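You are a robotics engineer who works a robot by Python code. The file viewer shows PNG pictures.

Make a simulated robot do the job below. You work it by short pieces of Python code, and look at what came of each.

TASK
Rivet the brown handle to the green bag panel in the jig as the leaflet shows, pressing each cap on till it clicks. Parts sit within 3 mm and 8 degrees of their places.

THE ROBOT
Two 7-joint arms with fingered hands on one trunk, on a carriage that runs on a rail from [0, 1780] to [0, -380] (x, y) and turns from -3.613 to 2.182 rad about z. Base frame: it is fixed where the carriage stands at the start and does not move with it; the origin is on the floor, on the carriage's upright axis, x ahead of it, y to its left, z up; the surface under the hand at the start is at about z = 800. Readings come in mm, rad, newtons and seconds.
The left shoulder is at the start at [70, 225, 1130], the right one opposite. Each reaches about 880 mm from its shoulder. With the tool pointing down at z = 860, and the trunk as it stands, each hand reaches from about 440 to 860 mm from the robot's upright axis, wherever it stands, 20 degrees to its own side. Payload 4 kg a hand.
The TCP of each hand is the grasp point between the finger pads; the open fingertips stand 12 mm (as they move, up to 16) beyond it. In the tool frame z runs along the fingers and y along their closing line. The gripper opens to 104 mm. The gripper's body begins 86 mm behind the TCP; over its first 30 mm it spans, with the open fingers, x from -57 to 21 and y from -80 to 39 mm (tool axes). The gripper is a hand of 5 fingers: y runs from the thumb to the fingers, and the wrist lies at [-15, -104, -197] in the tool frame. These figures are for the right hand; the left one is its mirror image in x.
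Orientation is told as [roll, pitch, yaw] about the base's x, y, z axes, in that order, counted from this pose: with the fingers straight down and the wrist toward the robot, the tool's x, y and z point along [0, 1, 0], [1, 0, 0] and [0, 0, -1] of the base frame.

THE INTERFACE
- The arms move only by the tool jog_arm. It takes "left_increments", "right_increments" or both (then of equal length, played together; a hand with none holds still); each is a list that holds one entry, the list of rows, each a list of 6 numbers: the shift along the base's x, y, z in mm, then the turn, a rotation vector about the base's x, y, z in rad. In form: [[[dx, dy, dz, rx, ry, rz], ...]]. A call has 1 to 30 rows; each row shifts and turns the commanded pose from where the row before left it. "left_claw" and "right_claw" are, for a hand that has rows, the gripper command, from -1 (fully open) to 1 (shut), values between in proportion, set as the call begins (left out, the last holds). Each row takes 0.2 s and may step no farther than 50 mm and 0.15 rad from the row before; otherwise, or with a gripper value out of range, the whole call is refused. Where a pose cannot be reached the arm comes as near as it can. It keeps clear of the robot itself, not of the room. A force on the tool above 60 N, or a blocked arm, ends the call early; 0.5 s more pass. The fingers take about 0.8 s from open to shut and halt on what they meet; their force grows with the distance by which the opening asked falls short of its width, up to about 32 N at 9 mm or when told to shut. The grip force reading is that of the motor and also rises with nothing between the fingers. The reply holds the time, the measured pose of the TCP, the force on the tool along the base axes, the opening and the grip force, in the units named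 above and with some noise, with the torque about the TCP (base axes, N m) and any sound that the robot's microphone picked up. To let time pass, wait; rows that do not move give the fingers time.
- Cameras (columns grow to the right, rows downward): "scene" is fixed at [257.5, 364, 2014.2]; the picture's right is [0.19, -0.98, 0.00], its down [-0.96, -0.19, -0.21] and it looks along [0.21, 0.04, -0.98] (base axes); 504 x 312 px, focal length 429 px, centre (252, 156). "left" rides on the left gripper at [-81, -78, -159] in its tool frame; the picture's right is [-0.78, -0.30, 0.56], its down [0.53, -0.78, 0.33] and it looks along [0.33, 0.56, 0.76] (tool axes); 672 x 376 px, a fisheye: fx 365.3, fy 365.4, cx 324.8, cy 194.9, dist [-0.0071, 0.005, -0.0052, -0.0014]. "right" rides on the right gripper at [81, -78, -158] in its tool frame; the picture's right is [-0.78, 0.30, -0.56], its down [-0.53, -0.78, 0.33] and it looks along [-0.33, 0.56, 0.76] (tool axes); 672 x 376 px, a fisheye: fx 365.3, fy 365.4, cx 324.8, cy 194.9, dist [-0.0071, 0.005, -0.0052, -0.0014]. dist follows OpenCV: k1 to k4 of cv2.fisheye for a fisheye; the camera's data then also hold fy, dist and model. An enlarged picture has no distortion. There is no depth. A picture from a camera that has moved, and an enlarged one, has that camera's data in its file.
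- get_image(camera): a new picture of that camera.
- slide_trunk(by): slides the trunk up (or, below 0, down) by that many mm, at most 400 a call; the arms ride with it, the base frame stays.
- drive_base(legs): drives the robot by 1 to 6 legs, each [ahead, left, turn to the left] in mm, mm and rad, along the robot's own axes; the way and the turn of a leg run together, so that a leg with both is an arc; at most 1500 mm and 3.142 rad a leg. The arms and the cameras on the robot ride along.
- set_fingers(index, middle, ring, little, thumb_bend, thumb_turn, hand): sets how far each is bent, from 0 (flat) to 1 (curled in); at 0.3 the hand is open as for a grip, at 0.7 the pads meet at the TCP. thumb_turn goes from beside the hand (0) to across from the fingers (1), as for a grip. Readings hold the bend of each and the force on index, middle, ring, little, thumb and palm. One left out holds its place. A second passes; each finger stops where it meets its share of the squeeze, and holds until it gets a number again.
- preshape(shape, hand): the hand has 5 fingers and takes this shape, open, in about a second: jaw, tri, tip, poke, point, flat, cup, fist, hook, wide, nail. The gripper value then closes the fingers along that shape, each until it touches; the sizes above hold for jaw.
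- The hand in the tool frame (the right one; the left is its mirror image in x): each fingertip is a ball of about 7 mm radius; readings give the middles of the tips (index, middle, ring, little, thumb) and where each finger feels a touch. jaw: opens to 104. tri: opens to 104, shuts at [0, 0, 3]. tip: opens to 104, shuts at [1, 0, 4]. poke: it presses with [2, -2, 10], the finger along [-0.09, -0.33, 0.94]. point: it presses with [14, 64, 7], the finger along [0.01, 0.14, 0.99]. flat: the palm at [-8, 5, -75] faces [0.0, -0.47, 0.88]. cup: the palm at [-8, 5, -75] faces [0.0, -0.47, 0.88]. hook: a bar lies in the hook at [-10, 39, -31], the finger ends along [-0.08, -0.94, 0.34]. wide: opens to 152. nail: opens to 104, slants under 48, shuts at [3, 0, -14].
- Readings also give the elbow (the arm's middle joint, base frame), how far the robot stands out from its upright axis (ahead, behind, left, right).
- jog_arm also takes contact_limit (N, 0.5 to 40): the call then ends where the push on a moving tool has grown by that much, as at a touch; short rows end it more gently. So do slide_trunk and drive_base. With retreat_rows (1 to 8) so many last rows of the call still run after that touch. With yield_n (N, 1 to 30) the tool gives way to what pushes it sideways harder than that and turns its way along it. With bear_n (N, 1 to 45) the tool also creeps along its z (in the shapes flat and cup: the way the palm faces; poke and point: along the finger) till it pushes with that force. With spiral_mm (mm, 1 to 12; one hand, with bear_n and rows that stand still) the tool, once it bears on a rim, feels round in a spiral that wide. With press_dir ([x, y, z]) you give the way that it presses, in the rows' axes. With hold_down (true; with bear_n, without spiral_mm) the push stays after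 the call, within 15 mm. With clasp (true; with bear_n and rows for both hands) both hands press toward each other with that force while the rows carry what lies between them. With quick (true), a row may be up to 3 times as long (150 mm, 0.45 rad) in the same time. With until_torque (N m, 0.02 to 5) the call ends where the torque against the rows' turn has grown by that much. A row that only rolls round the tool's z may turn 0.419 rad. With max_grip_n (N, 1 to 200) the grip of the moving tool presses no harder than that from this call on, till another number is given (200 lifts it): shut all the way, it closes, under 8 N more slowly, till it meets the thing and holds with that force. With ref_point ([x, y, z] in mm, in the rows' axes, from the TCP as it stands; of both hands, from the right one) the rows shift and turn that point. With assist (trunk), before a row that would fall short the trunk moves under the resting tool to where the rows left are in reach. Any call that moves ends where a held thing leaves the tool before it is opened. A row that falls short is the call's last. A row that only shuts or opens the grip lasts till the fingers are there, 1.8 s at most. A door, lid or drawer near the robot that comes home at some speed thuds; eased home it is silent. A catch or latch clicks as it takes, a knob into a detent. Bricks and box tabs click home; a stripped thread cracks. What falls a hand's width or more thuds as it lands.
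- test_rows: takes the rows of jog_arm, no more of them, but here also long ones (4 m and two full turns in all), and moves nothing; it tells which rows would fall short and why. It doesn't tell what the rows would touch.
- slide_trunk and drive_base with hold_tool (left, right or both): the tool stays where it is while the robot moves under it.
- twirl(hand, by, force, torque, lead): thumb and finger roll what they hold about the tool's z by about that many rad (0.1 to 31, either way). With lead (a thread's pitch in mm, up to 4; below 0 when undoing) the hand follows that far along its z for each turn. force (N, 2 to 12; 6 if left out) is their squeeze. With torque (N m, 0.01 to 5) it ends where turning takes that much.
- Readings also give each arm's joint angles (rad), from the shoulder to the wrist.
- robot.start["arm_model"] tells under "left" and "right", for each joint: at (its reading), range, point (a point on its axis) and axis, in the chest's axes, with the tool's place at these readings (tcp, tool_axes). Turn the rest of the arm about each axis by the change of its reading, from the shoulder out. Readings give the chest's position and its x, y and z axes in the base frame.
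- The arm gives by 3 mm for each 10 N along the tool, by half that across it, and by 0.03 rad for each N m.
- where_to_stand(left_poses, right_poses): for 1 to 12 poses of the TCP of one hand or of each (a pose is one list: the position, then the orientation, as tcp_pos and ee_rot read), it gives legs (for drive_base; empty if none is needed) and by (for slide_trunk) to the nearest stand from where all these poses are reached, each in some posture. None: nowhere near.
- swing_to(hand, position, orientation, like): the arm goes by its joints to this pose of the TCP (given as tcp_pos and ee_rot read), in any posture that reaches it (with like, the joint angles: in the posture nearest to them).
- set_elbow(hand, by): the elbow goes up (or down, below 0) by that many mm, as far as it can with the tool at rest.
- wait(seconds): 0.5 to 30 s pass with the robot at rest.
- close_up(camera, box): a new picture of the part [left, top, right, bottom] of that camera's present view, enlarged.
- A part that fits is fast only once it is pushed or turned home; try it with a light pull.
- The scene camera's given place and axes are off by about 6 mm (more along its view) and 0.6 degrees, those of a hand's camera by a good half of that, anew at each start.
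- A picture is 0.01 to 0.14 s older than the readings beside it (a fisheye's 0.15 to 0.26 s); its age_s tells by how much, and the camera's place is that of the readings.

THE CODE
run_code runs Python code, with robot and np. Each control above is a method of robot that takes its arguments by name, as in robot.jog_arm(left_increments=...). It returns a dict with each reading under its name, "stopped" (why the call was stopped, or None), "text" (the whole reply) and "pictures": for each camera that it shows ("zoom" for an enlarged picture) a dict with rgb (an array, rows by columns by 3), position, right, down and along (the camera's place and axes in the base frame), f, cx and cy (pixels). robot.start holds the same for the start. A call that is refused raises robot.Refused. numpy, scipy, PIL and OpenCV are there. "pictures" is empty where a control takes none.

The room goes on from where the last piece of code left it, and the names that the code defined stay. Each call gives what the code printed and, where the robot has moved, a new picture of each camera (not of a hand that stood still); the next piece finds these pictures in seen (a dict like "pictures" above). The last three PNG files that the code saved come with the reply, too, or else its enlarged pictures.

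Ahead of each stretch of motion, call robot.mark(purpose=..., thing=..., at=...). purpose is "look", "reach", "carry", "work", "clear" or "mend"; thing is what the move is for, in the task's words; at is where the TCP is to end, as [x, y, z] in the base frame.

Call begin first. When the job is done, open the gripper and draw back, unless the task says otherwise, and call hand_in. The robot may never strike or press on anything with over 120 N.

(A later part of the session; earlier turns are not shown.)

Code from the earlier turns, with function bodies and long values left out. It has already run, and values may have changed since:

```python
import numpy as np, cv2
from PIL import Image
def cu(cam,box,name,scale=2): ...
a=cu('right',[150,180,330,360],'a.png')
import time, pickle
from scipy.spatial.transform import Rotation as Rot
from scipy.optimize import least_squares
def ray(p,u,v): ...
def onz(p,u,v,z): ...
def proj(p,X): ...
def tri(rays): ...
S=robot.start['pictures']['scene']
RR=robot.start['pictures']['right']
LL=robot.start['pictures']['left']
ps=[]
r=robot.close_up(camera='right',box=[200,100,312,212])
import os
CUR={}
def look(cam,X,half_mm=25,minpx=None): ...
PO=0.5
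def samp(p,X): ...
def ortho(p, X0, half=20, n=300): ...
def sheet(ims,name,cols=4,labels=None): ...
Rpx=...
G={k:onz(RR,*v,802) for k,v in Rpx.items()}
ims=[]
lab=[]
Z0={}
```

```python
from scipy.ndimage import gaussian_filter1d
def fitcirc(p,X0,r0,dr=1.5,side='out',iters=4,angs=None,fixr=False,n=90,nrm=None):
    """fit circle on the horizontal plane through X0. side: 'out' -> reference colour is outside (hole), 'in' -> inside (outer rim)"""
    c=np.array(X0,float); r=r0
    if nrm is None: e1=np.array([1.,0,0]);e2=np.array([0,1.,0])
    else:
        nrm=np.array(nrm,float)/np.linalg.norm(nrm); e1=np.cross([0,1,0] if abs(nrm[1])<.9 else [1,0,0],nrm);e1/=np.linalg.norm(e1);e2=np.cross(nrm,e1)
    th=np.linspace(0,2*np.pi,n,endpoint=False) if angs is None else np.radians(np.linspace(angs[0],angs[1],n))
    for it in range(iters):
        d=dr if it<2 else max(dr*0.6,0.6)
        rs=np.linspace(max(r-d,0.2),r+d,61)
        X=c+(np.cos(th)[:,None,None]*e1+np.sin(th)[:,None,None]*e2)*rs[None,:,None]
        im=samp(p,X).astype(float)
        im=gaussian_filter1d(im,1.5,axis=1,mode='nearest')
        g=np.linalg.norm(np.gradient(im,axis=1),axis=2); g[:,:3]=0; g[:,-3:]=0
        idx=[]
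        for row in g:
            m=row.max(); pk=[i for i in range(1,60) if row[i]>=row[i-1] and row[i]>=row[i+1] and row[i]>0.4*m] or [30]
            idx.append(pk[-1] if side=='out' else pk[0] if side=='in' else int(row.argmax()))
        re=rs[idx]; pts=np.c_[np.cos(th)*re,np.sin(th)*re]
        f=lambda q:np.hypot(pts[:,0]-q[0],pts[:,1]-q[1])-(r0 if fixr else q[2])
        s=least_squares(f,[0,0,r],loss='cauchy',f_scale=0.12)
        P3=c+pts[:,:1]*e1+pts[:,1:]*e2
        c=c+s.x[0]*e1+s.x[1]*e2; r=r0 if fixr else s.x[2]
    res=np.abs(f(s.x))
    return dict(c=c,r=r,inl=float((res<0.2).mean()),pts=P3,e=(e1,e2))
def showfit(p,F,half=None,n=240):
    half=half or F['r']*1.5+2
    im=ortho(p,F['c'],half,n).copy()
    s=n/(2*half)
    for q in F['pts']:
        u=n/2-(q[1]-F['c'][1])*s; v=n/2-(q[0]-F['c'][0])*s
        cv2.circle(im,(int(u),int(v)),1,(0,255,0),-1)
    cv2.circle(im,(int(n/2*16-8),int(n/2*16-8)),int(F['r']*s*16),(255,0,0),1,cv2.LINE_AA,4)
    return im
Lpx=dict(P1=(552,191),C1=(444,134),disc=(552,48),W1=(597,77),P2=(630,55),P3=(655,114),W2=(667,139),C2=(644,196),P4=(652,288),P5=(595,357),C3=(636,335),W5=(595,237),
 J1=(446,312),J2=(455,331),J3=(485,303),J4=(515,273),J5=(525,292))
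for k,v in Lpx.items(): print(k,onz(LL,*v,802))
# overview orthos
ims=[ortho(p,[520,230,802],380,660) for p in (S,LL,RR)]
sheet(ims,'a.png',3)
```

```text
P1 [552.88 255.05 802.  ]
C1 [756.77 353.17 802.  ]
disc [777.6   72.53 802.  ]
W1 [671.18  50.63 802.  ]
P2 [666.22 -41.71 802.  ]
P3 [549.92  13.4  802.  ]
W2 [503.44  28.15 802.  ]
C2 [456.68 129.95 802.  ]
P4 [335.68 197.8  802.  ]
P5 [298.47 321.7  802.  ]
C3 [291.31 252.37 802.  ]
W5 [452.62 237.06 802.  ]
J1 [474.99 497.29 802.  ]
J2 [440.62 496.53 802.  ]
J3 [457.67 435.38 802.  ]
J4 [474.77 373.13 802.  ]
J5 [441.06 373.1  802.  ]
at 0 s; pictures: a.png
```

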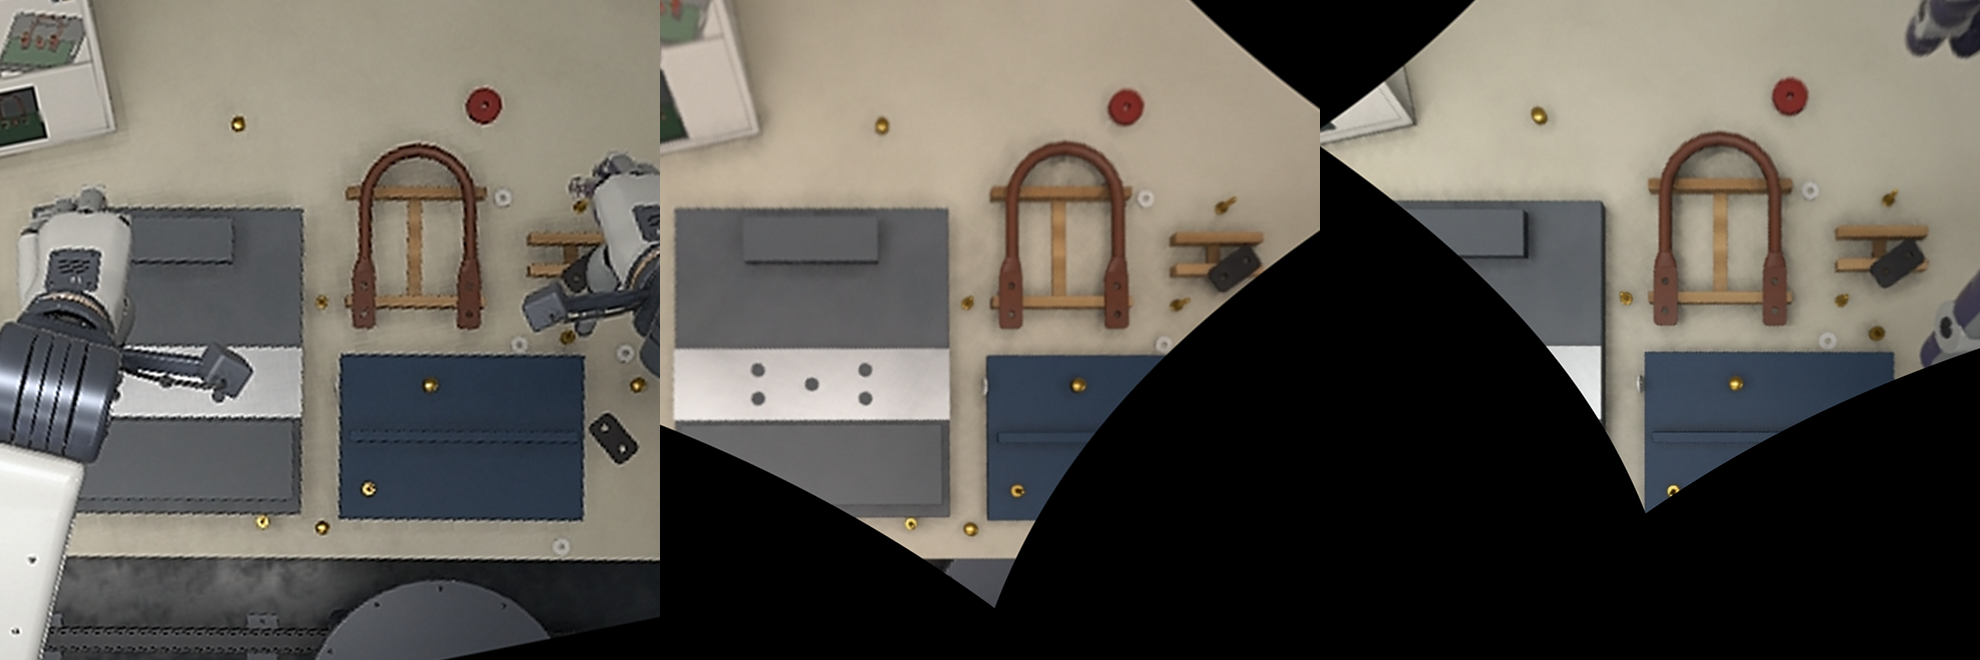

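```python
def o2w(u,v,z=802): return np.array([900-v*760/660,610-u*760/660,z])
init={'scene':dict(disc=(484,105),W1=(503,197),W2=(519,345),W3=(626,353),W4=(561,546),P1=(322,302),P4=(369,489),P5=(263,521),H1=(364,287),H2=(364,313),H3=(469,287),H4=(469,314),C5=(568,338),J5=(219,396)),
'left':dict(disc=(466,107),W1=(486,198),W2=(504,345),P1=(307,303),P4=(357,491),P5=(250,523),H1=(351,286),H2=(351,313),H3=(457,286),H4=(457,313),J1=(98,370),J2=(98,398),J3=(151,384),J4=(205,370),J5=(205,398)),
'right':dict(disc=(470,97),W1=(490,190),W2=(508,341),P1=(305,298),H1=(345,281),H2=(345,309),H3=(455,281),H4=(455,309),C5=(557,333),P4=(353,491))}
ims=[];lab=[];FIT={}
for cam,d in init.items():
    for k,uv in d.items():
        X=o2w(*uv); z=look(cam,X); Z0[cam,k]=z
        r0,side={'d':(3.5,'out'),'W':(10.5,'in'),'P':(7.5,'in'),'H':(3.6,'out'),'C':(8,'in'),'J':(8,'out')}[k[0]]
        F=fitcirc(z,X,r0,dr=2.5,side=side if k[0] in 'dHJ' else 'max')
        FIT[cam,k]=F
        ims.append(showfit(z,F,n=160));lab.append(cam[0]+' '+k)
        print(cam,k,F['c'],round(F['r'],2),round(F['inl'],2))
sheet(ims,'a.png',8,lab)
```

```text
scene disc [779.45  51.83 802.  ] 4.41 0.73
scene W1 [672.69  30.31 802.  ] 9.9 1.0
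scene W2 [503.14  11.43 802.  ] 9.9 1.0
scene W3 [ 493.45 -110.61  802.  ] 9.92 0.98
scene W4 [270.35 -36.99 802.  ] 9.9 1.0
scene P1 [552.3  239.04 802.  ] 7.02 0.67
scene P4 [336.73 185.28 802.  ] 6.82 0.92
scene P5 [298.98 307.52 802.  ] 6.71 1.0
scene H1 [570.73 190.76 802.  ] 4.06 0.9
scene H2 [538.49 191.01 802.  ] 4.07 0.96
scene H3 [570.13  69.45 802.  ] 4.04 0.94
scene H4 [537.89  69.67 802.  ] 4.01 0.86
scene C5 [511.51 -43.64 802.  ] 9.07 0.31
scene J5 [444.13 358.14 802.  ] 7.91 0.68
left disc [777.11  72.4  802.  ] 3.87 0.49
left W1 [671.15  50.68 802.  ] 9.8 1.0
left W2 [503.25  29.88 802.  ] 9.83 1.0
left P1 [550.32 255.87 802.  ] 7.0 0.73
left P4 [335.03 198.61 802.  ] 6.86 0.87
left P5 [297.12 321.29 802.  ] 6.7 0.99
left H1 [570.46 205.77 802.  ] 4.0 0.97
left H2 [537.89 205.61 802.  ] 4.03 0.96
left H3 [570.53  83.82 802.  ] 3.93 0.92
left H4 [538.02  83.66 802.  ] 3.97 0.93
left J1 [473.45 496.66 802.  ] 7.99 1.0
left J2 [440.47 496.57 802.  ] 8.02 1.0
left J3 [457.14 434.99 802.  ] 8.01 1.0
left J4 [473.79 373.56 802.  ] 8.0 1.0
left J5 [440.93 373.45 802.  ] 8.0 1.0
right disc [790.13  67.89 802.  ] 3.91 0.69
right W1 [680.38  44.66 802.  ] 10.1 1.0
right W2 [507.24  24.45 802.  ] 10.1 1.0
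right P1 [556.45 257.16 802.  ] 7.1 0.74
right H1 [575.96 211.87 802.  ] 4.2 0.98
right H2 [542.36 211.98 802.  ] 4.24 0.99
right H3 [575.78  85.62 802.  ] 4.18 0.97
right H4 [542.12  85.61 802.  ] 4.22 0.97
right C5 [516.33 -33.02 802.  ] 8.23 1.0
right P4 [333.99 202.8  802.  ] 7.02 0.88
at 0 s; pictures: a.png
```

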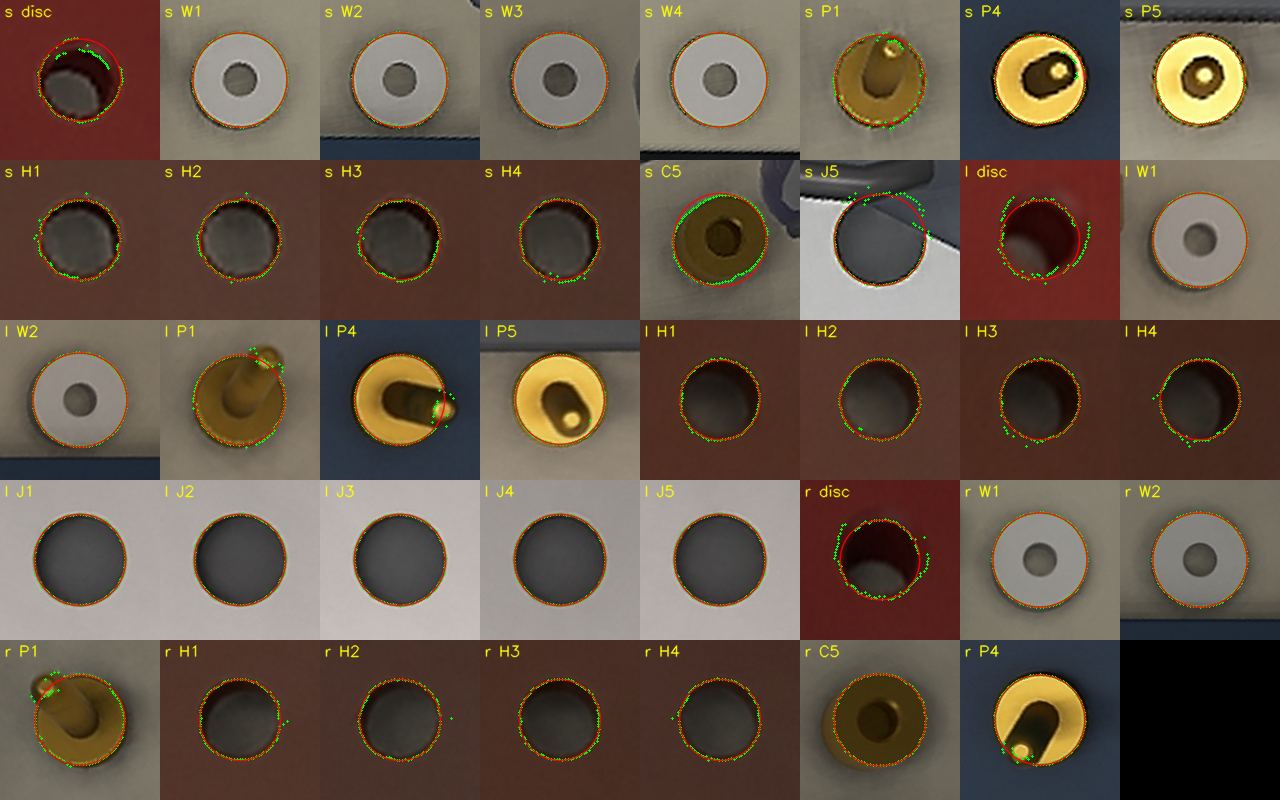

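```python
VIEWS={}  # key -> dict(cam,pos,R)
OBS=[]    # (viewkey,name,xy(2),sigma_rad)
CAL={k:np.zeros(6) for k in('scene','left','right')}
VC={}
LM={}
def Rm(p):
    M=np.array([p['right'],p['down'],p['along']],float).T
    U,_,Vt=np.linalg.svd(M); return U@Vt
def raw(p): return p.get('raw',p)
def vkey(p,cam):
    p=raw(p)
    k=(cam,)+tuple(np.round(np.r_[p['position'],p['along'],p['right']],4))
    if k not in VIEWS: VIEWS[k]=dict(cam=cam,pos=np.array(p['position'],float),R=Rm(p))
    return k
def addobs(p,cam,name,X,sig_mm=0.15):
    """X: a point on the ray, in the frame of picture p as given (raw or corrected)"""
    k=vkey(p,cam); v=Rm(p).T@(np.array(X)-p['position'])
    OBS.append((k,name,v/np.linalg.norm(v),sig_mm/np.linalg.norm(v)))
    if name not in LM: LM[name]=np.array(X,float)
def corr(p,cam=None,useview=True):
    cam=cam or p['cam']; p=raw(p); q=dict(p); q['raw']=p; q['cam']=cam
    R=Rm(p); c=CAL[cam]
    pos=np.array(p['position'])+R@c[:3]; R2=R@Rot.from_rotvec(c[3:]).as_matrix()
    k=(cam,)+tuple(np.round(np.r_[p['position'],p['along'],p['right']],4))
    if useview and k in VC:
        pos=pos+VC[k][:3]; R2=Rot.from_rotvec(VC[k][3:]).as_matrix()@R2
    q['position']=pos;q['right'],q['down'],q['along']=R2.T
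    return q
EXTRA=[]  # functions of (LM dict, CAL dict) -> residual list
VS=dict(pos=0.4,rot=0.0015)
def BA(verbose=True):
    names=sorted({o[1] for o in OBS}); vks=[k for k in VIEWS if VIEWS[k]['cam']!='scene' and any(o[0]==k for o in OBS)]
    cams=['scene','left','right']
    x0=np.r_[np.concatenate([CAL[c] for c in cams]),np.concatenate([VC.get(k,np.zeros(6)) for k in vks]),np.concatenate([LM[n] for n in names])]
    allv=list(VIEWS); vi={k:i for i,k in enumerate(allv)}
    oi=np.array([vi[o[0]] for o in OBS]); ni=np.array([names.index(o[1]) for o in OBS])
    od=np.array([o[2] for o in OBS]); osig=np.array([o[3] for o in OBS])
    e1=np.cross(od,[0,1,0.]);e1/=np.linalg.norm(e1,axis=1)[:,None];e2=np.cross(od,e1)
    VP=np.array([VIEWS[k]['pos'] for k in allv]);VR=np.array([VIEWS[k]['R'] for k in allv]);vcam=np.array([cams.index(VIEWS[k]['cam']) for k in allv])
    vidx=np.array([vi[k] for k in vks],int)
    def unpack(x): return x[:18].reshape(3,6),x[18:18+6*len(vks)].reshape(-1,6),x[18+6*len(vks):].reshape(-1,3)
    sc=np.array([[6,6,10,.0105,.0105,.0105],[3.5]*3+[.006]*3,[3.5]*3+[.006]*3]); sv=np.array([VS['pos']]*3+[VS['rot']]*3)
    def f(x,full=False):
        C,V,L=unpack(x)
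        Vf=np.zeros((len(allv),6));Vf[vidx]=V
        pos=VP+np.einsum('nij,nj->ni',VR,C[vcam,:3])+Vf[:,:3]
        R=Rot.from_rotvec(Vf[:,3:]).as_matrix()@VR@Rot.from_rotvec(C[:,3:]).as_matrix()[vcam]
        v=np.einsum('nji,nj->ni',R[oi],L[ni]-pos[oi]); dist=np.linalg.norm(v,axis=1); v=v/dist[:,None]
        r=np.c_[(v*e1).sum(1),(v*e2).sum(1)]
        if full: return r*dist[:,None]
        r=(r/osig[:,None]).ravel(); r=np.sign(r)*np.sqrt(2*4*(np.sqrt(1+r*r/4)-1)+1e-18)
        Ld=dict(zip(names,L))
        ex=[np.atleast_1d(e(Ld,dict(zip(cams,C)))) for e in EXTRA]
        return np.concatenate([r,(C/sc).ravel(),(V/sv).ravel(),(L[:,2]-810)/40]+ex)
    s=least_squares(f,x0,x_scale=np.r_[sc.ravel(),np.tile(sv,len(vks)),np.ones(3*len(names))])
    C,V,L=unpack(s.x); cov=np.linalg.pinv(s.jac.T@s.jac); sd=np.sqrt(np.diag(cov)); sC,sV,sL=unpack(sd)
    for i,c in enumerate(cams): CAL[c]=C[i].copy()
    for k,v in zip(vks,V): VC[k]=v.copy()
    for n,l in zip(names,L): LM[n]=l.copy()
    res=np.linalg.norm(f(s.x,True),axis=1)
    print('cost',round(s.cost,1),'n',len(OBS),'rms',res.std().round(2),'worst',[(OBS[i][0][0],OBS[i][1],round(res[i],2)) for i in np.argsort(-res)[:4]])
    for i,c in enumerate(cams): print(c,C[i,:3],C[i,3:]*1000,'sd',sC[i,:3],sC[i,3:]*1000)
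    if verbose:
        for n,l,e in zip(names,L,sL):
            if verbose is True or n in verbose: print(n,l,'+-',e,sum(o[1]==n for o in OBS))
    return dict(zip(names,sL))
for (cam,k),F in FIT.items():
    if k in('disc',) or (cam,k)==('scene','C5'): continue
    addobs(Z0[cam,k],cam,k,F['c'],0.15 if F['inl']>0.85 else 0.3)
# disc by outer rim / plate holes later
def same_z(ns,s=0.15): 
    return lambda L,C:np.array([(L[a][2]-L[ns[0]][2])/s for a in ns[1:]])
EXTRA[:]=[same_z(['W1','W2','W3','W4']),same_z(['P1','P5']),same_z(['J1','J2','J3','J4','J5']),same_z(['W1','P1'],0.7)]
_=BA()
```

```text
cost 5.2 n 35 rms 0.03 worst [('scene', 'P1', np.float64(0.12)), ('right', 'P1', np.float64(0.12)), ('scene', 'J5', np.float64(0.12)), ('left', 'P1', np.float64(0.11))]
scene [-0.19 -0.42 -0.22] [ 1.88 -9.25 -5.48] sd [4.05 4.12 7.3 ] [4.03 3.89 3.98]
left [-2.62 -1.42 -3.23] [ 6.45  4.01 -2.39] sd [2.65 2.5  2.47] [3.35 3.52 3.68]
right [-2.96  2.17  4.24] [-1.77  0.47 -2.75] sd [2.58 2.66 2.63] [4.11 3.74 4.13]
C5 [513.14 -29.59 810.  ] +- [ 7.13 14.98 40.  ] 1
H1 [566.51 206.3  824.85] +- [3.45 3.12 5.67] 3
H2 [534.85 206.34 825.02] +- [3.29 3.1  5.67] 3
H3 [566.43  87.64 825.13] +- [3.51 3.59 5.71] 3
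H4 [534.86  87.57 824.97] +- [3.36 3.56 5.71] 3
J1 [472.7  488.26 826.18] +- [3.43 4.07 9.62] 1
J2 [440.88 488.26 826.18] +- [3.22 4.07 9.62] 1
J3 [456.82 428.87 826.18] +- [3.26 3.46 9.62] 1
J4 [472.77 369.51 826.18] +- [3.34 3.13 9.62] 1
J5 [441.04 369.51 826.19] +- [3.13 3.12 9.62] 2
P1 [551.6  252.17 810.28] +- [3.41 3.07 5.84] 3
P4 [337.54 198.4  818.41] +- [3.03 3.08 5.72] 3
P5 [299.77 318.23 810.28] +- [3.15 3.05 5.84] 2
W1 [672.23  46.2  810.08] +- [4.28 3.98 5.87] 3
W2 [504.22  26.3  810.08] +- [3.31 3.98 5.88] 3
W3 [495.31 -94.39 810.08] +- [3.44 4.9  5.88] 1
W4 [273.8  -23.26 810.08] +- [3.38 4.39 5.88] 1
at 0 s; pictures: none, as the robot has not moved
```

```python
AM=robot.start['arm_model']
R0=np.array([[0,1,0],[1,0,0],[0,0,-1.]]).T  # columns: tool axes in base
def rpy2R(rpy): return Rot.from_euler('xyz',rpy).as_matrix()@R0
def R2rpy(R): return Rot.from_matrix(R@R0.T).as_euler('xyz')
def rod(a,t):
    K=np.array([[0,-a[2],a[1]],[a[2],0,-a[0]],[-a[1],a[0],0]]); return np.eye(3)+np.sin(t)*K+(1-np.cos(t))*K@K
AMn={h:dict(at=np.array(m['at']),rng=np.array(m['range']),pt=np.array(m['point']),ax=np.array([np.array(a)/np.linalg.norm(a) for a in m['axis']]),tcp=np.array(m['tcp']),T=np.array(m['tool_axes']).T) for h,m in AM.items()}
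def fk(h,q,jac=False):
    m=AMn[h]; R=np.eye(3);t=np.zeros(3); P=[];A=[]
    for i in range(7):
        P.append(R@m['pt'][i]+t);A.append(R@m['ax'][i])
        Ri=rod(m['ax'][i],q[i]-m['at'][i]); t=R@(m['pt'][i]-Ri@m['pt'][i])+t; R=R@Ri
    p=R@m['tcp']+t; P=np.array(P);A=np.array(A)
    if jac: return p,R@m['T'],P,np.r_[np.cross(A,p-P).T,A.T]
    return p,R@m['T'],P
def ik(h,p,R,q0,chest,hd=0,iters=60):
    Rc=rod([0,0,1],hd); p=Rc.T@(np.array(p)-chest); R=Rc.T@R
    m=AMn[h]; q=np.array(q0,float); lo,hi=m['rng'].T; mid=(lo+hi)/2; half=(hi-lo)/2
    for it in range(iters):
        pp,RR_,P,J=fk(h,q,True)
        e=np.r_[(p-pp)/300,Rot.from_matrix(R@RR_.T).as_rotvec()]; J=J.copy();J[:3]/=300
        Ji=J.T@np.linalg.inv(J@J.T+1e-4*np.eye(6))
        u=(q-mid)/half; g=-u**7*0.3
        dq=Ji@e+(np.eye(7)-Ji@J)@g
        s=np.abs(dq).max(); q=np.clip(q+dq*min(1,0.3/max(s,1e-9)),lo,hi)
        if np.linalg.norm(e)<1e-4 and s<2e-3: break
    pp,RR_,P=fk(h,q)
    err=np.linalg.norm(pp-p)+300*np.linalg.norm(Rot.from_matrix(R@RR_.T).as_rotvec())
    return q,err,np.minimum(q-lo,hi-q).min(),(Rc@P.T).T+chest
ITEM=dict(P1=(552,252),P2=(666,-42),P3=(550,12),P4=(337,198),P5=(300,318),J1=(473,488),J2=(441,488),J5=(441,370),W1=(672,46),W2=(504,26),W3=(495,-94),W4=(274,-23),W5=(455,238),disc=(780,70),pl1=(595,-50),pl2=(400,-85),C1=(757,353),C2=(457,130),C3=(292,252),C4=(458,-110),C5=(513,-30))
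yaws=[-90,-60,-30,0,30,60,90,120]
def table(h,by,cz,items=ITEM):
    print(h,'base y',by,'chest z',cz,'yaws',yaws)
    for k,(x,y) in items.items():
        row=[]
        for yw in yaws:
            q,e,mg,P=ik(h,[x,y,820],rpy2R([0,0,np.radians(yw)]),AMn[h]['at'],np.array([0,by,cz]))
            row.append('  -- ' if e>1 else '%5.2f'%mg)
        print('%5s'%k,' '.join(row))
t=time.time();table('right',400,1130);print(time.time()-t)
```

```text
right base y 400 chest z 1130 yaws [-90, -60, -30, 0, 30, 60, 90, 120]
   P1  0.31  0.39  0.55  0.43  0.61   --    --    -- 
   P2  0.49  0.66  0.66  0.22   --    --    --    -- 
   P3  0.34  0.51  0.45  0.64   --    --    --    -- 
   P4  0.20  0.04   --    --    --    --    --    -- 
   P5  0.35  0.20  0.03   --    --    --   0.01   -- 
   J1  0.07  0.15  0.27  0.44  0.47  0.62   --    -- 
   J2  0.08  0.14  0.25  0.42  0.44  0.59   --    -- 
   J5  0.32  0.37  0.44  0.33  0.31  0.41   --    -- 
   W1  0.42  0.63  0.60  0.55   --    --    --    -- 
   W2  0.29  0.44  0.40  0.49   --    --    --    -- 
   W3  0.37  0.48  0.51  0.27   --    --    --    -- 
   W4   --    --    --   0.06   --    --    --    -- 
   W5  0.32  0.34  0.28  0.21  0.27   --    --    -- 
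 disc   --   0.36  0.74  0.16   --    --    --    -- 
  pl1  0.42  0.58  0.56  0.35   --    --    --    -- 
  pl2  0.30  0.32  0.33  0.45   --    --    --    -- 
   C1   --    --   0.36  0.54   --    --    --    -- 
   C2  0.27  0.31  0.23  0.22  0.34   --    --    -- 
   C3  0.18  0.03   --    --    --    --    --    -- 
   C4  0.36  0.46  0.51  0.24   --    --    --    -- 
   C5  0.33  0.50  0.45  0.54   --    --    --    -- 
4.824450969696045
at 0 s; pictures: none, as the robot has not moved
```

```python
for by,cz in [(400,1250),(550,1250),(300,1250),(400,1350)]:
    table('right',by,cz)
```

```text
right base y 400 chest z 1250 yaws [-90, -60, -30, 0, 30, 60, 90, 120]
   P1  0.36  0.47  0.36  0.18  0.42   --    --    -- 
   P2  0.64  0.60  0.56  0.19   --    --    --    -- 
   P3  0.49  0.41  0.24  0.42   --    --    --    -- 
   P4  0.29  0.25  0.02   --   0.04  0.21   --    -- 
   P5  0.33  0.28  0.19   --    --   0.09  0.18   -- 
   J1  0.04  0.14  0.26  0.36  0.21  0.51   --    -- 
   J2  0.07  0.14  0.24  0.35  0.17  0.40   --    -- 
   J5  0.31  0.35  0.41  0.16  0.07  0.43   --    -- 
   W1  0.60  0.60  0.48  0.64   --    --    --    -- 
   W2  0.44  0.35  0.15  0.29   --    --    --    -- 
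   W3  0.57  0.32  0.25  0.53   --    --    --    -- 
   W4  0.24   --    --    --   0.32   --    --    -- 
   W5  0.34  0.38  0.24   --   0.20  0.20   --    -- 
 disc   --    --   0.28   --    --    --    --    -- 
  pl1  0.60  0.47  0.38  0.50   --    --    --    -- 
  pl2  0.45  0.17  0.01  0.17   --    --    --    -- 
   C1   --    --    --   0.39   --    --    --    -- 
   C2  0.35  0.41  0.08  0.03  0.38   --    --    -- 
   C3  0.31  0.22  0.12   --    --   0.15   --    -- 
   C4  0.52  0.27  0.19  0.52   --    --    --    -- 
   C5  0.50  0.34  0.20  0.45   --    --    --    -- 
right base y 550 chest z 1250 yaws [-90, -60, -30, 0, 30, 60, 90, 120]
   P1  0.42  0.47  0.23  0.26  0.32   --    --    -- 
   P2   --   0.52  0.39   --    --    --    --    -- 
   P3  0.63  0.43  0.45   --    --    --    --    -- 
   P4  0.29  0.08   --    --   0.09   --    --    -- 
   P5  0.26  0.17   --    --   0.04  0.09   --    -- 
   J1  0.32  0.38  0.44  0.14  0.14  0.45   --    -- 
   J2  0.33  0.36  0.40  0.11  0.07  0.45   --    -- 
   J5  0.33  0.37  0.19   --   0.19  0.17   --    -- 
   W1  0.36  0.66  0.72   --    --    --    --    -- 
   W2  0.57  0.35  0.32  0.27   --    --    --    -- 
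   W3  0.61  0.49  0.74   --    --    --    --    -- 
   W4  0.29   --   0.09  0.49  0.41   --    --    -- 
   W5  0.36  0.34  0.06  0.08  0.41   --    --    -- 
 disc   --    --    --    --    --    --    --    -- 
  pl1  0.73  0.60  0.73   --    --    --    --    -- 
  pl2  0.49  0.31  0.34   --    --    --    --    -- 
   C1   --    --   0.60  0.64   --    --    --    -- 
   C2  0.45  0.26  0.09  0.27   --    --    --    -- 
   C3  0.22  0.10   --    --    --    --    --    -- 
   C4  0.59  0.46  0.73   --    --    --    --    -- 
   C5  0.59  0.42  0.49   --    --    --    --    -- 
right base y 300 chest z 1250 yaws [-90, -60, -30, 0, 30, 60, 90, 120]
   P1  0.32  0.43  0.48  0.26  0.33  0.06   --    -- 
   P2  0.57  0.59  0.46  0.69   --    --    --    -- 
   P3  0.42  0.48  0.23  0.24  0.37   --    --    -- 
   P4  0.33  0.30  0.23   --    --   0.21  0.01   -- 
   P5  0.22  0.19  0.23  0.24   --   0.02  0.36   -- 
   J1   --    --    --   0.14  0.30  0.38   --    -- 
   J2   --    --    --   0.14  0.29  0.40   --    -- 
   J5  0.12  0.18  0.29  0.33  0.14  0.40   --    -- 
   W1  0.51  0.64  0.47  0.53   --    --    --    -- 
   W2  0.38  0.45  0.16  0.13  0.47   --    --    -- 
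   W3  0.45  0.32  0.14  0.31   --    --    --    -- 
   W4  0.19   --    --    --    --    --    --    -- 
   W5  0.32  0.37  0.42  0.12  0.10  0.46   --    -- 
 disc   --    --   0.34  0.30   --    --    --    -- 
  pl1  0.50  0.49  0.31  0.45   --    --    --    -- 
  pl2  0.37  0.18   --    --    --    --    --    -- 
   C1   --    --    --    --    --    --    --    -- 
   C2  0.34  0.38  0.23   --   0.21  0.15   --    -- 
   C3  0.33  0.29  0.22  0.11   --   0.04  0.27   -- 
   C4  0.44  0.26  0.08  0.25   --    --    --    -- 
   C5  0.41  0.40  0.16  0.23  0.27   --    --    -- 
right base y 400 chest z 1350 yaws [-90, -60, -30, 0, 30, 60, 90, 120]
   P1  0.47  0.53  0.26  0.02  0.28   --    --    -- 
   P2   --   0.59  0.56   --    --    --    --    -- 
   P3  0.63  0.35  0.09  0.28  0.12   --    --    -- 
   P4  0.35  0.29   --    --    --   0.19   --    -- 
   P5  0.32  0.28  0.16   --    --    --   0.21   -- 
   J1   --   0.08  0.21  0.22  0.05  0.40   --    -- 
   J2   --   0.10  0.21  0.20   --   0.27   --    -- 
   J5  0.34  0.41  0.32  0.02   --   0.29   --    -- 
   W1   --   0.61  0.44  0.61   --    --    --    -- 
   W2  0.58  0.27   --   0.17  0.32   --    --    -- 
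   W3  0.53  0.23  0.07  0.49   --    --    --    -- 
   W4  0.19   --    --    --   0.25   --    --    -- 
   W5  0.41  0.45  0.12   --   0.07  0.36   --    -- 
 disc   --    --    --    --    --    --    --    -- 
  pl1  0.69  0.44  0.26  0.62   --    --    --    -- 
  pl2  0.39  0.04   --   0.32  0.25   --    --    -- 
   C1   --    --    --    --    --    --    --    -- 
   C2  0.46  0.30   --    --   0.25  0.06   --    -- 
   C3  0.32  0.25  0.04   --    --   0.04  0.13   -- 
   C4  0.48  0.17  0.03  0.46   --    --    --    -- 
   C5  0.57  0.27  0.03  0.32  0.13   --    --    --
at 0 s; pictures: none, as the robot has not moved
```

```python
def grid(im,X0,half,step=10):
    im=im.copy(); n=im.shape[0]; s=n/(2*half)
    for x in np.arange(np.ceil((X0[0]-half)/step)*step,X0[0]+half,step):
        v=int(round(n/2-(x-X0[0])*s)); cv2.line(im,(0,v),(8,v),(255,255,0),1); cv2.putText(im,'%d'%x,(10,v+4),cv2.FONT_HERSHEY_SIMPLEX,0.35,(255,255,0),1,cv2.LINE_AA)
    for y in np.arange(np.ceil((X0[1]-half)/step)*step,X0[1]+half,step):
        u=int(round(n/2-(y-X0[1])*s)); cv2.line(im,(u,n-8),(u,n),(255,255,0),1); cv2.putText(im,'%d'%y,(u-10,n-12),cv2.FONT_HERSHEY_SIMPLEX,0.35,(255,255,0),1,cv2.LINE_AA)
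    return im
for k in CUR: CUR[k]=dict(CUR[k]);CUR[k]['cam']=k
zp=corr(look('scene',[430,780,830],150))
X0=[430,780,830]
Image.fromarray(grid(ortho(zp,X0,160,960),X0,160,20)).save('a.png')
X0=[480,430,826]
zj=corr(look('left',X0,200))
Image.fromarray(grid(ortho(zj,X0,200,960),X0,200,20)).save('b.png')
X0=[620,60,825]
zj=corr(look('right',X0,170))
Image.fromarray(grid(ortho(zj,X0,180,960),X0,180,20)).save('c.png')
```

```text
at 0 s; pictures: a.png, b.png, c.png
```

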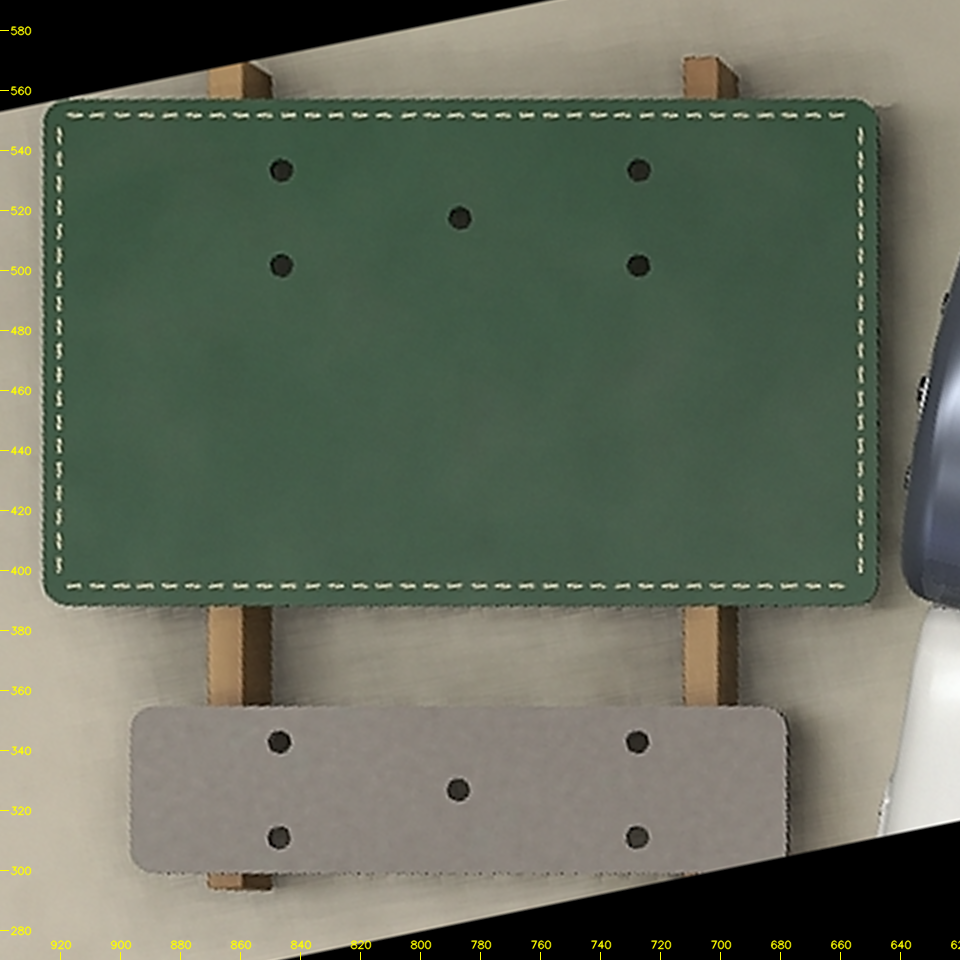

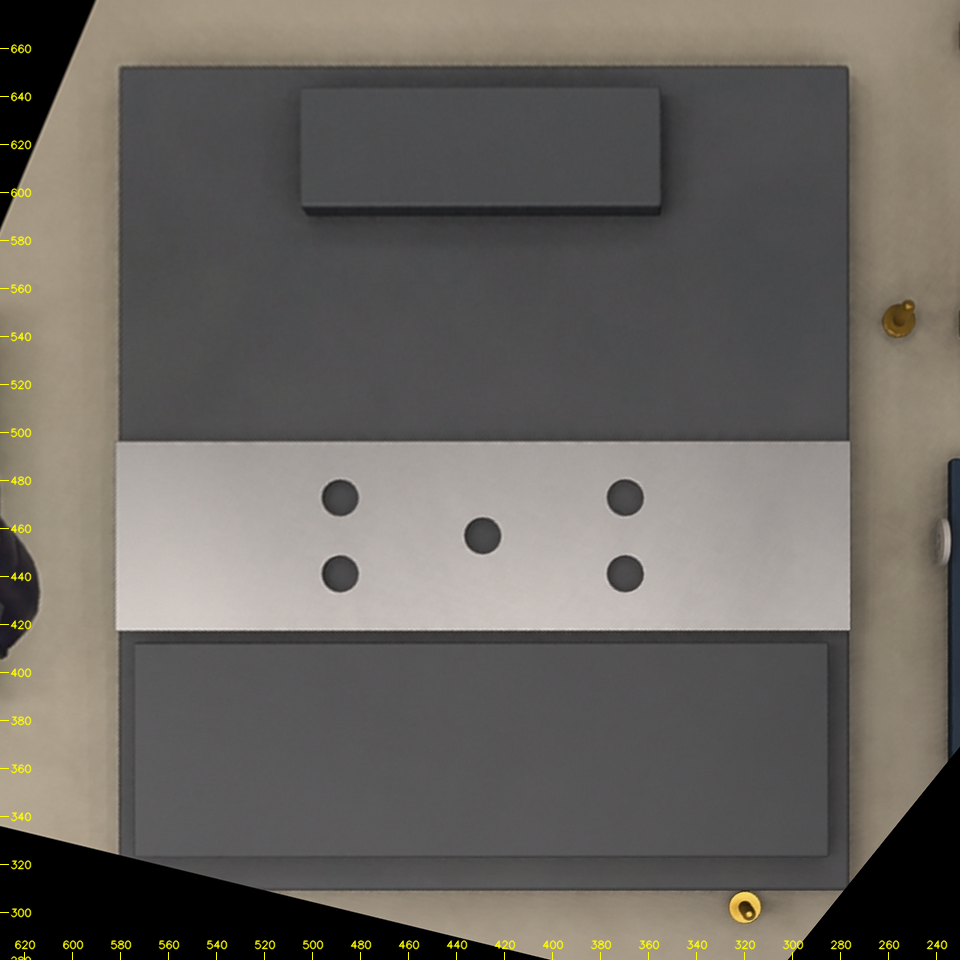

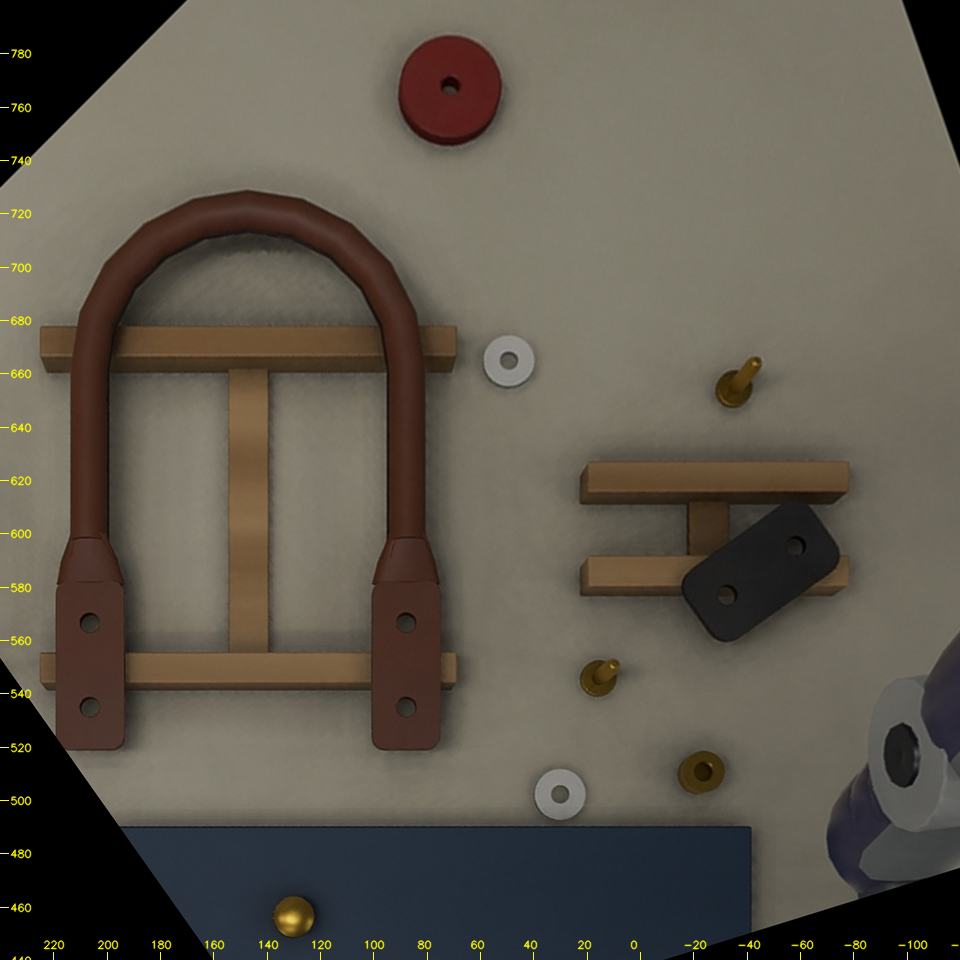

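```python
ST=dict(robot.start)
LOG=[]
def upd(r):
    for k,v in r.items():
        if k not in('pictures',): ST[k]=v
    for k,p in r.get('pictures',{}).items():
        if k in('scene','left','right'): CUR[k]=dict(p);CUR[k]['cam']=k
    LOG.append({k:v for k,v in r.items() if k!='pictures'})
    return r
robot.mark(purpose='reach',thing='rivet post',at=[550,12,822])
r=upd(robot.preshape(shape='tip',hand='right')); print(r['text'])
def rows_to(p0,R0_,p1,R1,n=1):
    rv=Rot.from_matrix(R1@R0_.T).as_rotvec()
    return [list(np.r_[(np.array(p1)-p0)/n,rv/n])]*n
p0=np.array(ST['right_tcp_pos']);Rc=rpy2R(ST['right_ee_rot'])
def trow(h,p1,rpy,pre=None):
    p0=np.array(ST[h+'_tcp_pos']);Rc=rpy2R(ST[h+'_ee_rot'])
    rows=rows_to(p0,Rc,p1,rpy2R(rpy),1)
    r=robot.test_rows(**{h+'_increments':[rows]}); return r['text']
for yw in(-60,-75,-90):
    print(yw,trow('right',[550,12,822],[0,0,np.radians(yw)]))
```

```text
time_s: 0.9
left_tcp_pos: [456.6, 449.5, 1216.0]
left_ee_rot: [0.001, 0.0, -0.001]
left_force: [0.0, -0.1, -0.8]
left_torque: [-0.02, -0.01, 0.0]
left_width: 103.9
left_grasp_force: 0.0
left_shape: jaw
left_bend: [0.3, 0.3, 0.3, 0.3, 0.3, 0.97]
left_finger forces: [0.1, 0.0, 0.1, 0.0, 0.0, 0.1]
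left_fingertips: [[-5.9, 57.6, 2.7], [11.0, 59.8, 4.1], [28.2, 59.9, 0.2], [42.9, 58.0, -18.9], [0.3, -59.2, 2.0]]
left_joint angles: [0.138, 2.002, 0.358, 1.702, 1.927, -1.346, 0.274]
left_elbow: [68.1, 530.4, 1280.4]
right_tcp_pos: [516.5, 57.8, 1126.6]
right_ee_rot: [0.0, 0.0, 0.002]
right_force: [0.4, 0.9, 0.2]
right_torque: [0.0, 0.01, -0.01]
right_width: 102.8
right_grasp_force: 0.1
right_shape: tip
right_bend: [0.31, 0.9, 0.93, 0.92, 0.3, 0.97]
right_finger forces: [0.0, 0.0, 0.1, 0.0, 0.0, 0.0]
right_fingertips: [[0.8, 58.4, 2.9], [-9.2, -3.8, -41.3], [-25.5, -6.0, -51.2], [-37.8, -7.8, -55.5], [0.3, -58.4, 2.2]]
right_joint angles: [1.831, 0.161, -1.279, 1.655, -1.943, 1.813, -1.749]
right_elbow: [400.5, -261.7, 1220.5]
trunk travel left (down, up): [-625.0, 315.0]
robot x, y, heading: [1.5, 1.7, -0.001]
stands out: [584.0, 228.0, 2000.0, 600.0]
chest position: [1.3, 0.5, 1130.0]
chest axes: [[1.0, 0.0, 0.0], [0.0, 1.0, 0.0], [0.0, 0.0, 1.0]]
-60 every row is in reach
right fingertips at the last pose, as now bent (base frame): [[581.0, -37.0, 818.0], [541.0, 12.0, 863.0], [526.0, 6.0, 873.0], [515.0, 1.0, 877.0], [522.0, 64.0, 819.0]]
-75 every row is in reach
right fingertips at the last pose, as now bent (base frame): [[567.0, -43.0, 818.0], [541.0, 14.0, 863.0], [525.0, 13.0, 873.0], [513.0, 11.0, 877.0], [536.0, 70.0, 819.0]]
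-90 every row is in reach
right fingertips at the last pose, as now bent (base frame): [[552.0, -45.0, 818.0], [542.0, 17.0, 863.0], [526.0, 20.0, 873.0], [514.0, 21.0, 877.0], [551.0, 72.0, 819.0]]
at 1 s; pictures: scene
```

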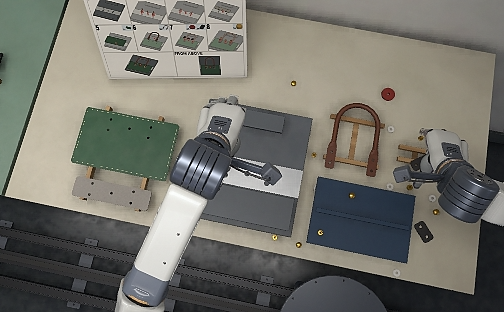

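```python
def testpath(h,poses,off=(0,0,0)):
    p=np.array(ST[h+'_tcp_pos']);R=rpy2R(ST[h+'_ee_rot']);rows=[]
    for p1,R1 in poses:
        p1=np.array(p1,float)-off; rows+=rows_to(p,R,p1,R1);p,R=p1,R1
    return robot.test_rows(**{h+'_increments':[rows]})
Y=lambda d:rpy2R([0,0,np.radians(d)])
for by,dz,yw in[(480,0,-80),(480,100,-80)]:
    print('==',by,dz,yw)
    for k,(x,y) in ITEM.items():
        r=testpath('right',[((550,480,900+dz),Y(yw)),((x,y,880),Y(yw)),((x,y,818),Y(yw))],(0,by,dz))
        print(k,r['text'].split('right fingertips')[0].strip().replace('\n',' | ')[:330])
```

```text
== 480 0 -80
P1 every row is in reach
P2 every row is in reach
P3 every row is in reach
P4 every row is in reach
P5 every row is in reach
J1 every row is in reach
J2 every row is in reach
J5 every row is in reach
W1 every row is in reach
W2 every row is in reach
W3 every row is in reach
W4 every row is in reach
W5 every row is in reach
disc right hand would fall short: row 2, 3 (row 2: joint 4 at its end (1 is at the shoulder); short by 43.0 mm and 0.0 rad; no clear posture reaches the last pose from here; it does with the tool turned by [0.087, -0.524, 0.0] rad about the base axes; with assist the robot looks for a place from which the rows are in reach)
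pl1 every row is in reach
pl2 every row is in reach
C1 right hand would fall short: row 2, 3 (row 2: the arm is stretched; short by 38.0 mm and 0.0 rad; no clear posture reaches the last pose from here; it does with the tool turned by [0.436, -0.297, 0.0] rad about the base axes; with assist the robot looks for a place from which the rows are in reach)
C2 every row is in reach
C3 right hand would fall short: row 2, 3 (row 2: joint 4 at its end (1 is at the shoulder); short by 24.0 mm and 0.0 rad; another posture of the arm reaches the last pose; with assist the robot looks for a place from which the rows are in reach)
C4 every row is in reach
C5 every row is in reach
== 480 100 -80
P1 every row is in reach
P2 every row is in reach
P3 every row is in reach
P4 every row is in reach
P5 every row is in reach
J1 every row is in reach
J2 every row is in reach
J5 every row is in reach
W1 every row is in reach
W2 every row is in reach
W3 every row is in reach
W4 every row is in reach
W5 every row is in reach
disc right hand would fall short: row 2, 3 (row 2: the arm is stretched; short by 68.0 mm and 0.0 rad; no clear posture reaches the last pose from here; with assist the robot looks for a place from which the rows are in reach)
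pl1 every row is in reach
pl2 every row is in reach
C1 right hand would fall short: row 2, 3 (row 2: the arm is stretched; short by 60.0 mm and 0.0 rad; no clear posture reaches the last pose from here; with assist the robot looks for a place from which the rows are in reach)
C2 every row is in reach
C3 every row is in reach
C4 every row is in reach
C5 every row is in reach
at 1 s; pictures: scene
```

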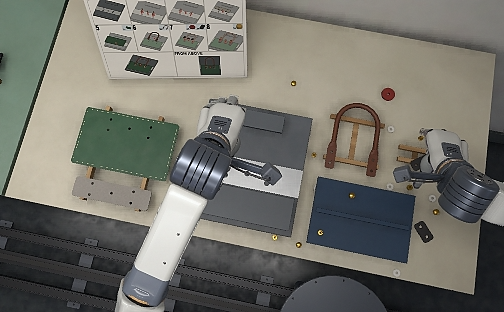

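```python
from scipy.spatial.transform import Slerp
def pose(h): return np.array(ST[h+'_tcp_pos'],float),rpy2R(ST[h+'_ee_rot'])
def claw(w,full=104.): return float(np.clip(1-2*w/full,-1,1))
def plan(h,wps,v=45,w=0.13,acc=14,blend=25,start=None,n=None,vend=None):
    """wps: list of (p,R). rounded polyline, trapezoid speed. v mm/row, w rad/row"""
    p,R=start or pose(h)
    P=[p]+[np.array(a,float) for a,_ in wps]; Rs=[R]
    for _,b in wps: Rs.append(Rs[-1] if b is None else b)
    L=[max(np.linalg.norm(P[i+1]-P[i]),Rot.from_matrix(Rs[i+1]@Rs[i].T).magnitude()*v/w,1e-3) for i in range(len(P)-1)]
    s=np.r_[0,np.cumsum(L)]; sl=Slerp(s,Rot.from_matrix(np.array(Rs))); P=np.array(P)
    lin=lambda u:np.array([np.interp(u,s,P[:,k]) for k in range(3)])
    def pos(u):
        for i in range(1,len(s)-1):
            b=min(blend,L[i-1]/2,L[i]/2)
            if abs(u-s[i])<b:
                t=(u-s[i]+b)/(2*b); return (1-t)**2*lin(s[i]-b)+2*t*(1-t)*P[i]+t*t*lin(s[i]+b)
        return lin(u)
    N=n or 1
    while True:
        k=np.arange(N); prof=np.minimum(v,np.minimum((k+0.7)*acc,(N-k-0.3)*acc))
        if n or prof.sum()>=s[-1]: break
        N+=1
    us=np.r_[0,np.cumsum(prof)]/prof.sum()*s[-1]; us[-1]=s[-1]; us=np.minimum(us,s[-1])
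    pts=[pos(u) for u in us]; rs=sl(us)
    return [[float(x) for x in np.r_[pts[i+1]-pts[i],(rs[i+1]*rs[i].inv()).as_rotvec()]] for i in range(N)]
def brief(h,r=None):
    f=np.array(ST[h+'_fingertips'])
    print(h,'t',ST['time_s'],'p',ST[h+'_tcp_pos'],'rpy',ST[h+'_ee_rot'],'F',ST[h+'_force'],'w',ST[h+'_width'],'g',ST[h+'_grasp_force'],'ff',ST[h+'_finger forces'],'idx',f[0],'th',f[4],'stop',ST['stopped'])
    if r is not None:
        for l in r['text'].split('\n'):
            if not (l.startswith('left_') or l.startswith('right_') or l.split(':')[0] in('time_s','trunk travel left (down, up)','robot x, y, heading','stands out','chest position','chest axes')) or 'touch' in l or 'mean' in l: print('   >',l)
def jog(h,rows,width=None,cl=None,quiet=False,**kw):
    a={h+'_increments':[[[float(x) for x in r] for r in rows]]}
    if width is not None: a[h+'_claw']=claw(width)
    if cl is not None: a[h+'_claw']=cl
    r=upd(robot.jog_arm(**a,**kw))
    if not quiet: brief(h,r)
    return r
def move(h,wps,width=None,cl=None,test=True,pk={},**kw):
    rows=plan(h,wps,**pk)
    assert len(rows)<=30,len(rows)
    if test:
        t=robot.test_rows(**{h+'_increments':[rows]})['text']
        if not t.startswith('every row'): print(t); raise RuntimeError('reach')
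    return jog(h,rows,width,cl,**kw)
def snap(cam):
    r=robot.get_image(camera=cam); CUR[cam]=dict(r['pictures'][cam]);CUR[cam]['cam']=cam; return CUR[cam]
def lookc(cam,X,half=20):
    p=CUR[cam]; pc=corr(p); H,W=p['rgb'].shape[:2]
    uv=proj(pc,X); d=np.linalg.norm(np.array(X)-pc['position'])
    h=max(half/d*p['f'],56 if cam!='scene' else 26); hw=h if cam!='scene' else h*504/312
    h=min(h,H/2); hw=min(hw,W/2)
    u=np.clip(uv[0],hw,W-hw); v=np.clip(uv[1],h,H-h)
    r=robot.close_up(camera=cam,box=[int(round(u-hw)),int(round(v-h)),int(round(u+hw)),int(round(v+h))])
    return corr(dict(r['pictures']['zoom']),cam)
def inview(cam,X,m=12):
    pc=corr(CUR[cam]); H,W=pc['rgb'].shape[:2]
    if (np.array(X)-pc['position'])@pc['along']<20: return False
    u,v=proj(pc,X); return m<u<W-m and m<v<H-m
RAD=dict(W=(9.7,'max'),P=(6.9,'max'),H=(3.9,'out'),J=(7.7,'out'),C=(7.9,'max'))
def survey(cam,names,dr=2.5,fn='a.png'):
    out={};ims=[];lab=[]
    for k in names:
        if not inview(cam,LM[k]): continue
        z=lookc(cam,LM[k]); r0,side=RAD[k[0]]
        try: F=fitcirc(z,LM[k],r0,dr=dr,side=side,iters=5)
        except Exception as e: continue
        out[k]=(z,F); ims.append(showfit(z,F,n=160));lab.append(k)
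        print(k,F['c'],'d',F['c'][:2]-LM[k][:2],'r',round(F['r'],2),'inl',round(F['inl'],2))
    if ims: sheet(ims,fn,8,lab)
    return out
def accept(out,names=None,mininl=0.7):
    for k,(z,F) in out.items():
        if (names is None and F['inl']>=mininl) or (names is not None and k in names): addobs(z,z['cam'],k,F['c'],0.12 if F['inl']>0.85 else 0.25)
for k in('P2','P3'):
    z=corr(Z0['right',k],'right'); F=fitcirc(z,onz(z,*proj(raw(z),G[k]),810.3),6.9,dr=2,side='max'); print(k,F['c'],F['r'],F['inl']); addobs(z,'right',k,F['c'],0.25)
r=move('right',[((538,30,1000),Y(-45))],width=45)
t=time.time(); snap('right')
o1=survey('right',['W1','W2','W3','W4','P1','P2','P3','P4','H1','H2','H3','H4','C5']); print(time.time()-t)
```

```text
P2 [661.54 -41.27 810.3 ] 6.950064546074603 0.5333333333333333
P3 [549.25  11.31 810.3 ] 6.9679196258397695 0.6444444444444445
right t 3.1 p [538.8, 31.0, 998.5] rpy [0.001, -0.002, -0.786] F [-1.0, 0.0, -1.7] w 45.0 g 0.1 ff [0.0, 0.0, 0.0, 0.1, 0.0, 0.0] idx [-0.5 28.5  3.7] th [ -0.4 -29.6   3.1] stop None
   > right joints allow a turn about the tool's z of: [1.396, -1.745]
W1 [673.54  48.29 810.08] d [1.31 2.08] r 9.7 inl 1.0
W2 [502.96  27.26 810.08] d [-1.26  0.96] r 7.92 inl 0.24
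W3 [495.58 -93.26 810.08] d [0.27 1.13] r 6.41 inl 0.29
P2 [663.9  -41.73 810.3 ] d [ 2.36 -0.46] r 6.39 inl 0.2
P3 [550.92  11.   810.3 ] d [ 1.67 -0.31] r 4.58 inl 0.2
H1 [566.06 205.82 824.85] d [-0.45 -0.48] r 11.39 inl 0.84
H2 [533.71 206.35 825.02] d [-1.15  0.01] r 11.16 inl 0.81
H3 [565.92  87.3  825.13] d [-0.51 -0.34] r 11.48 inl 0.71
H4 [534.56  87.22 824.97] d [-0.3  -0.36] r 11.62 inl 0.81
C5 [513.85 -27.11 810.  ] d [0.71 2.48] r 7.97 inl 0.94
23.37588334083557
at 3 s; pictures: scene, right, a.png
```

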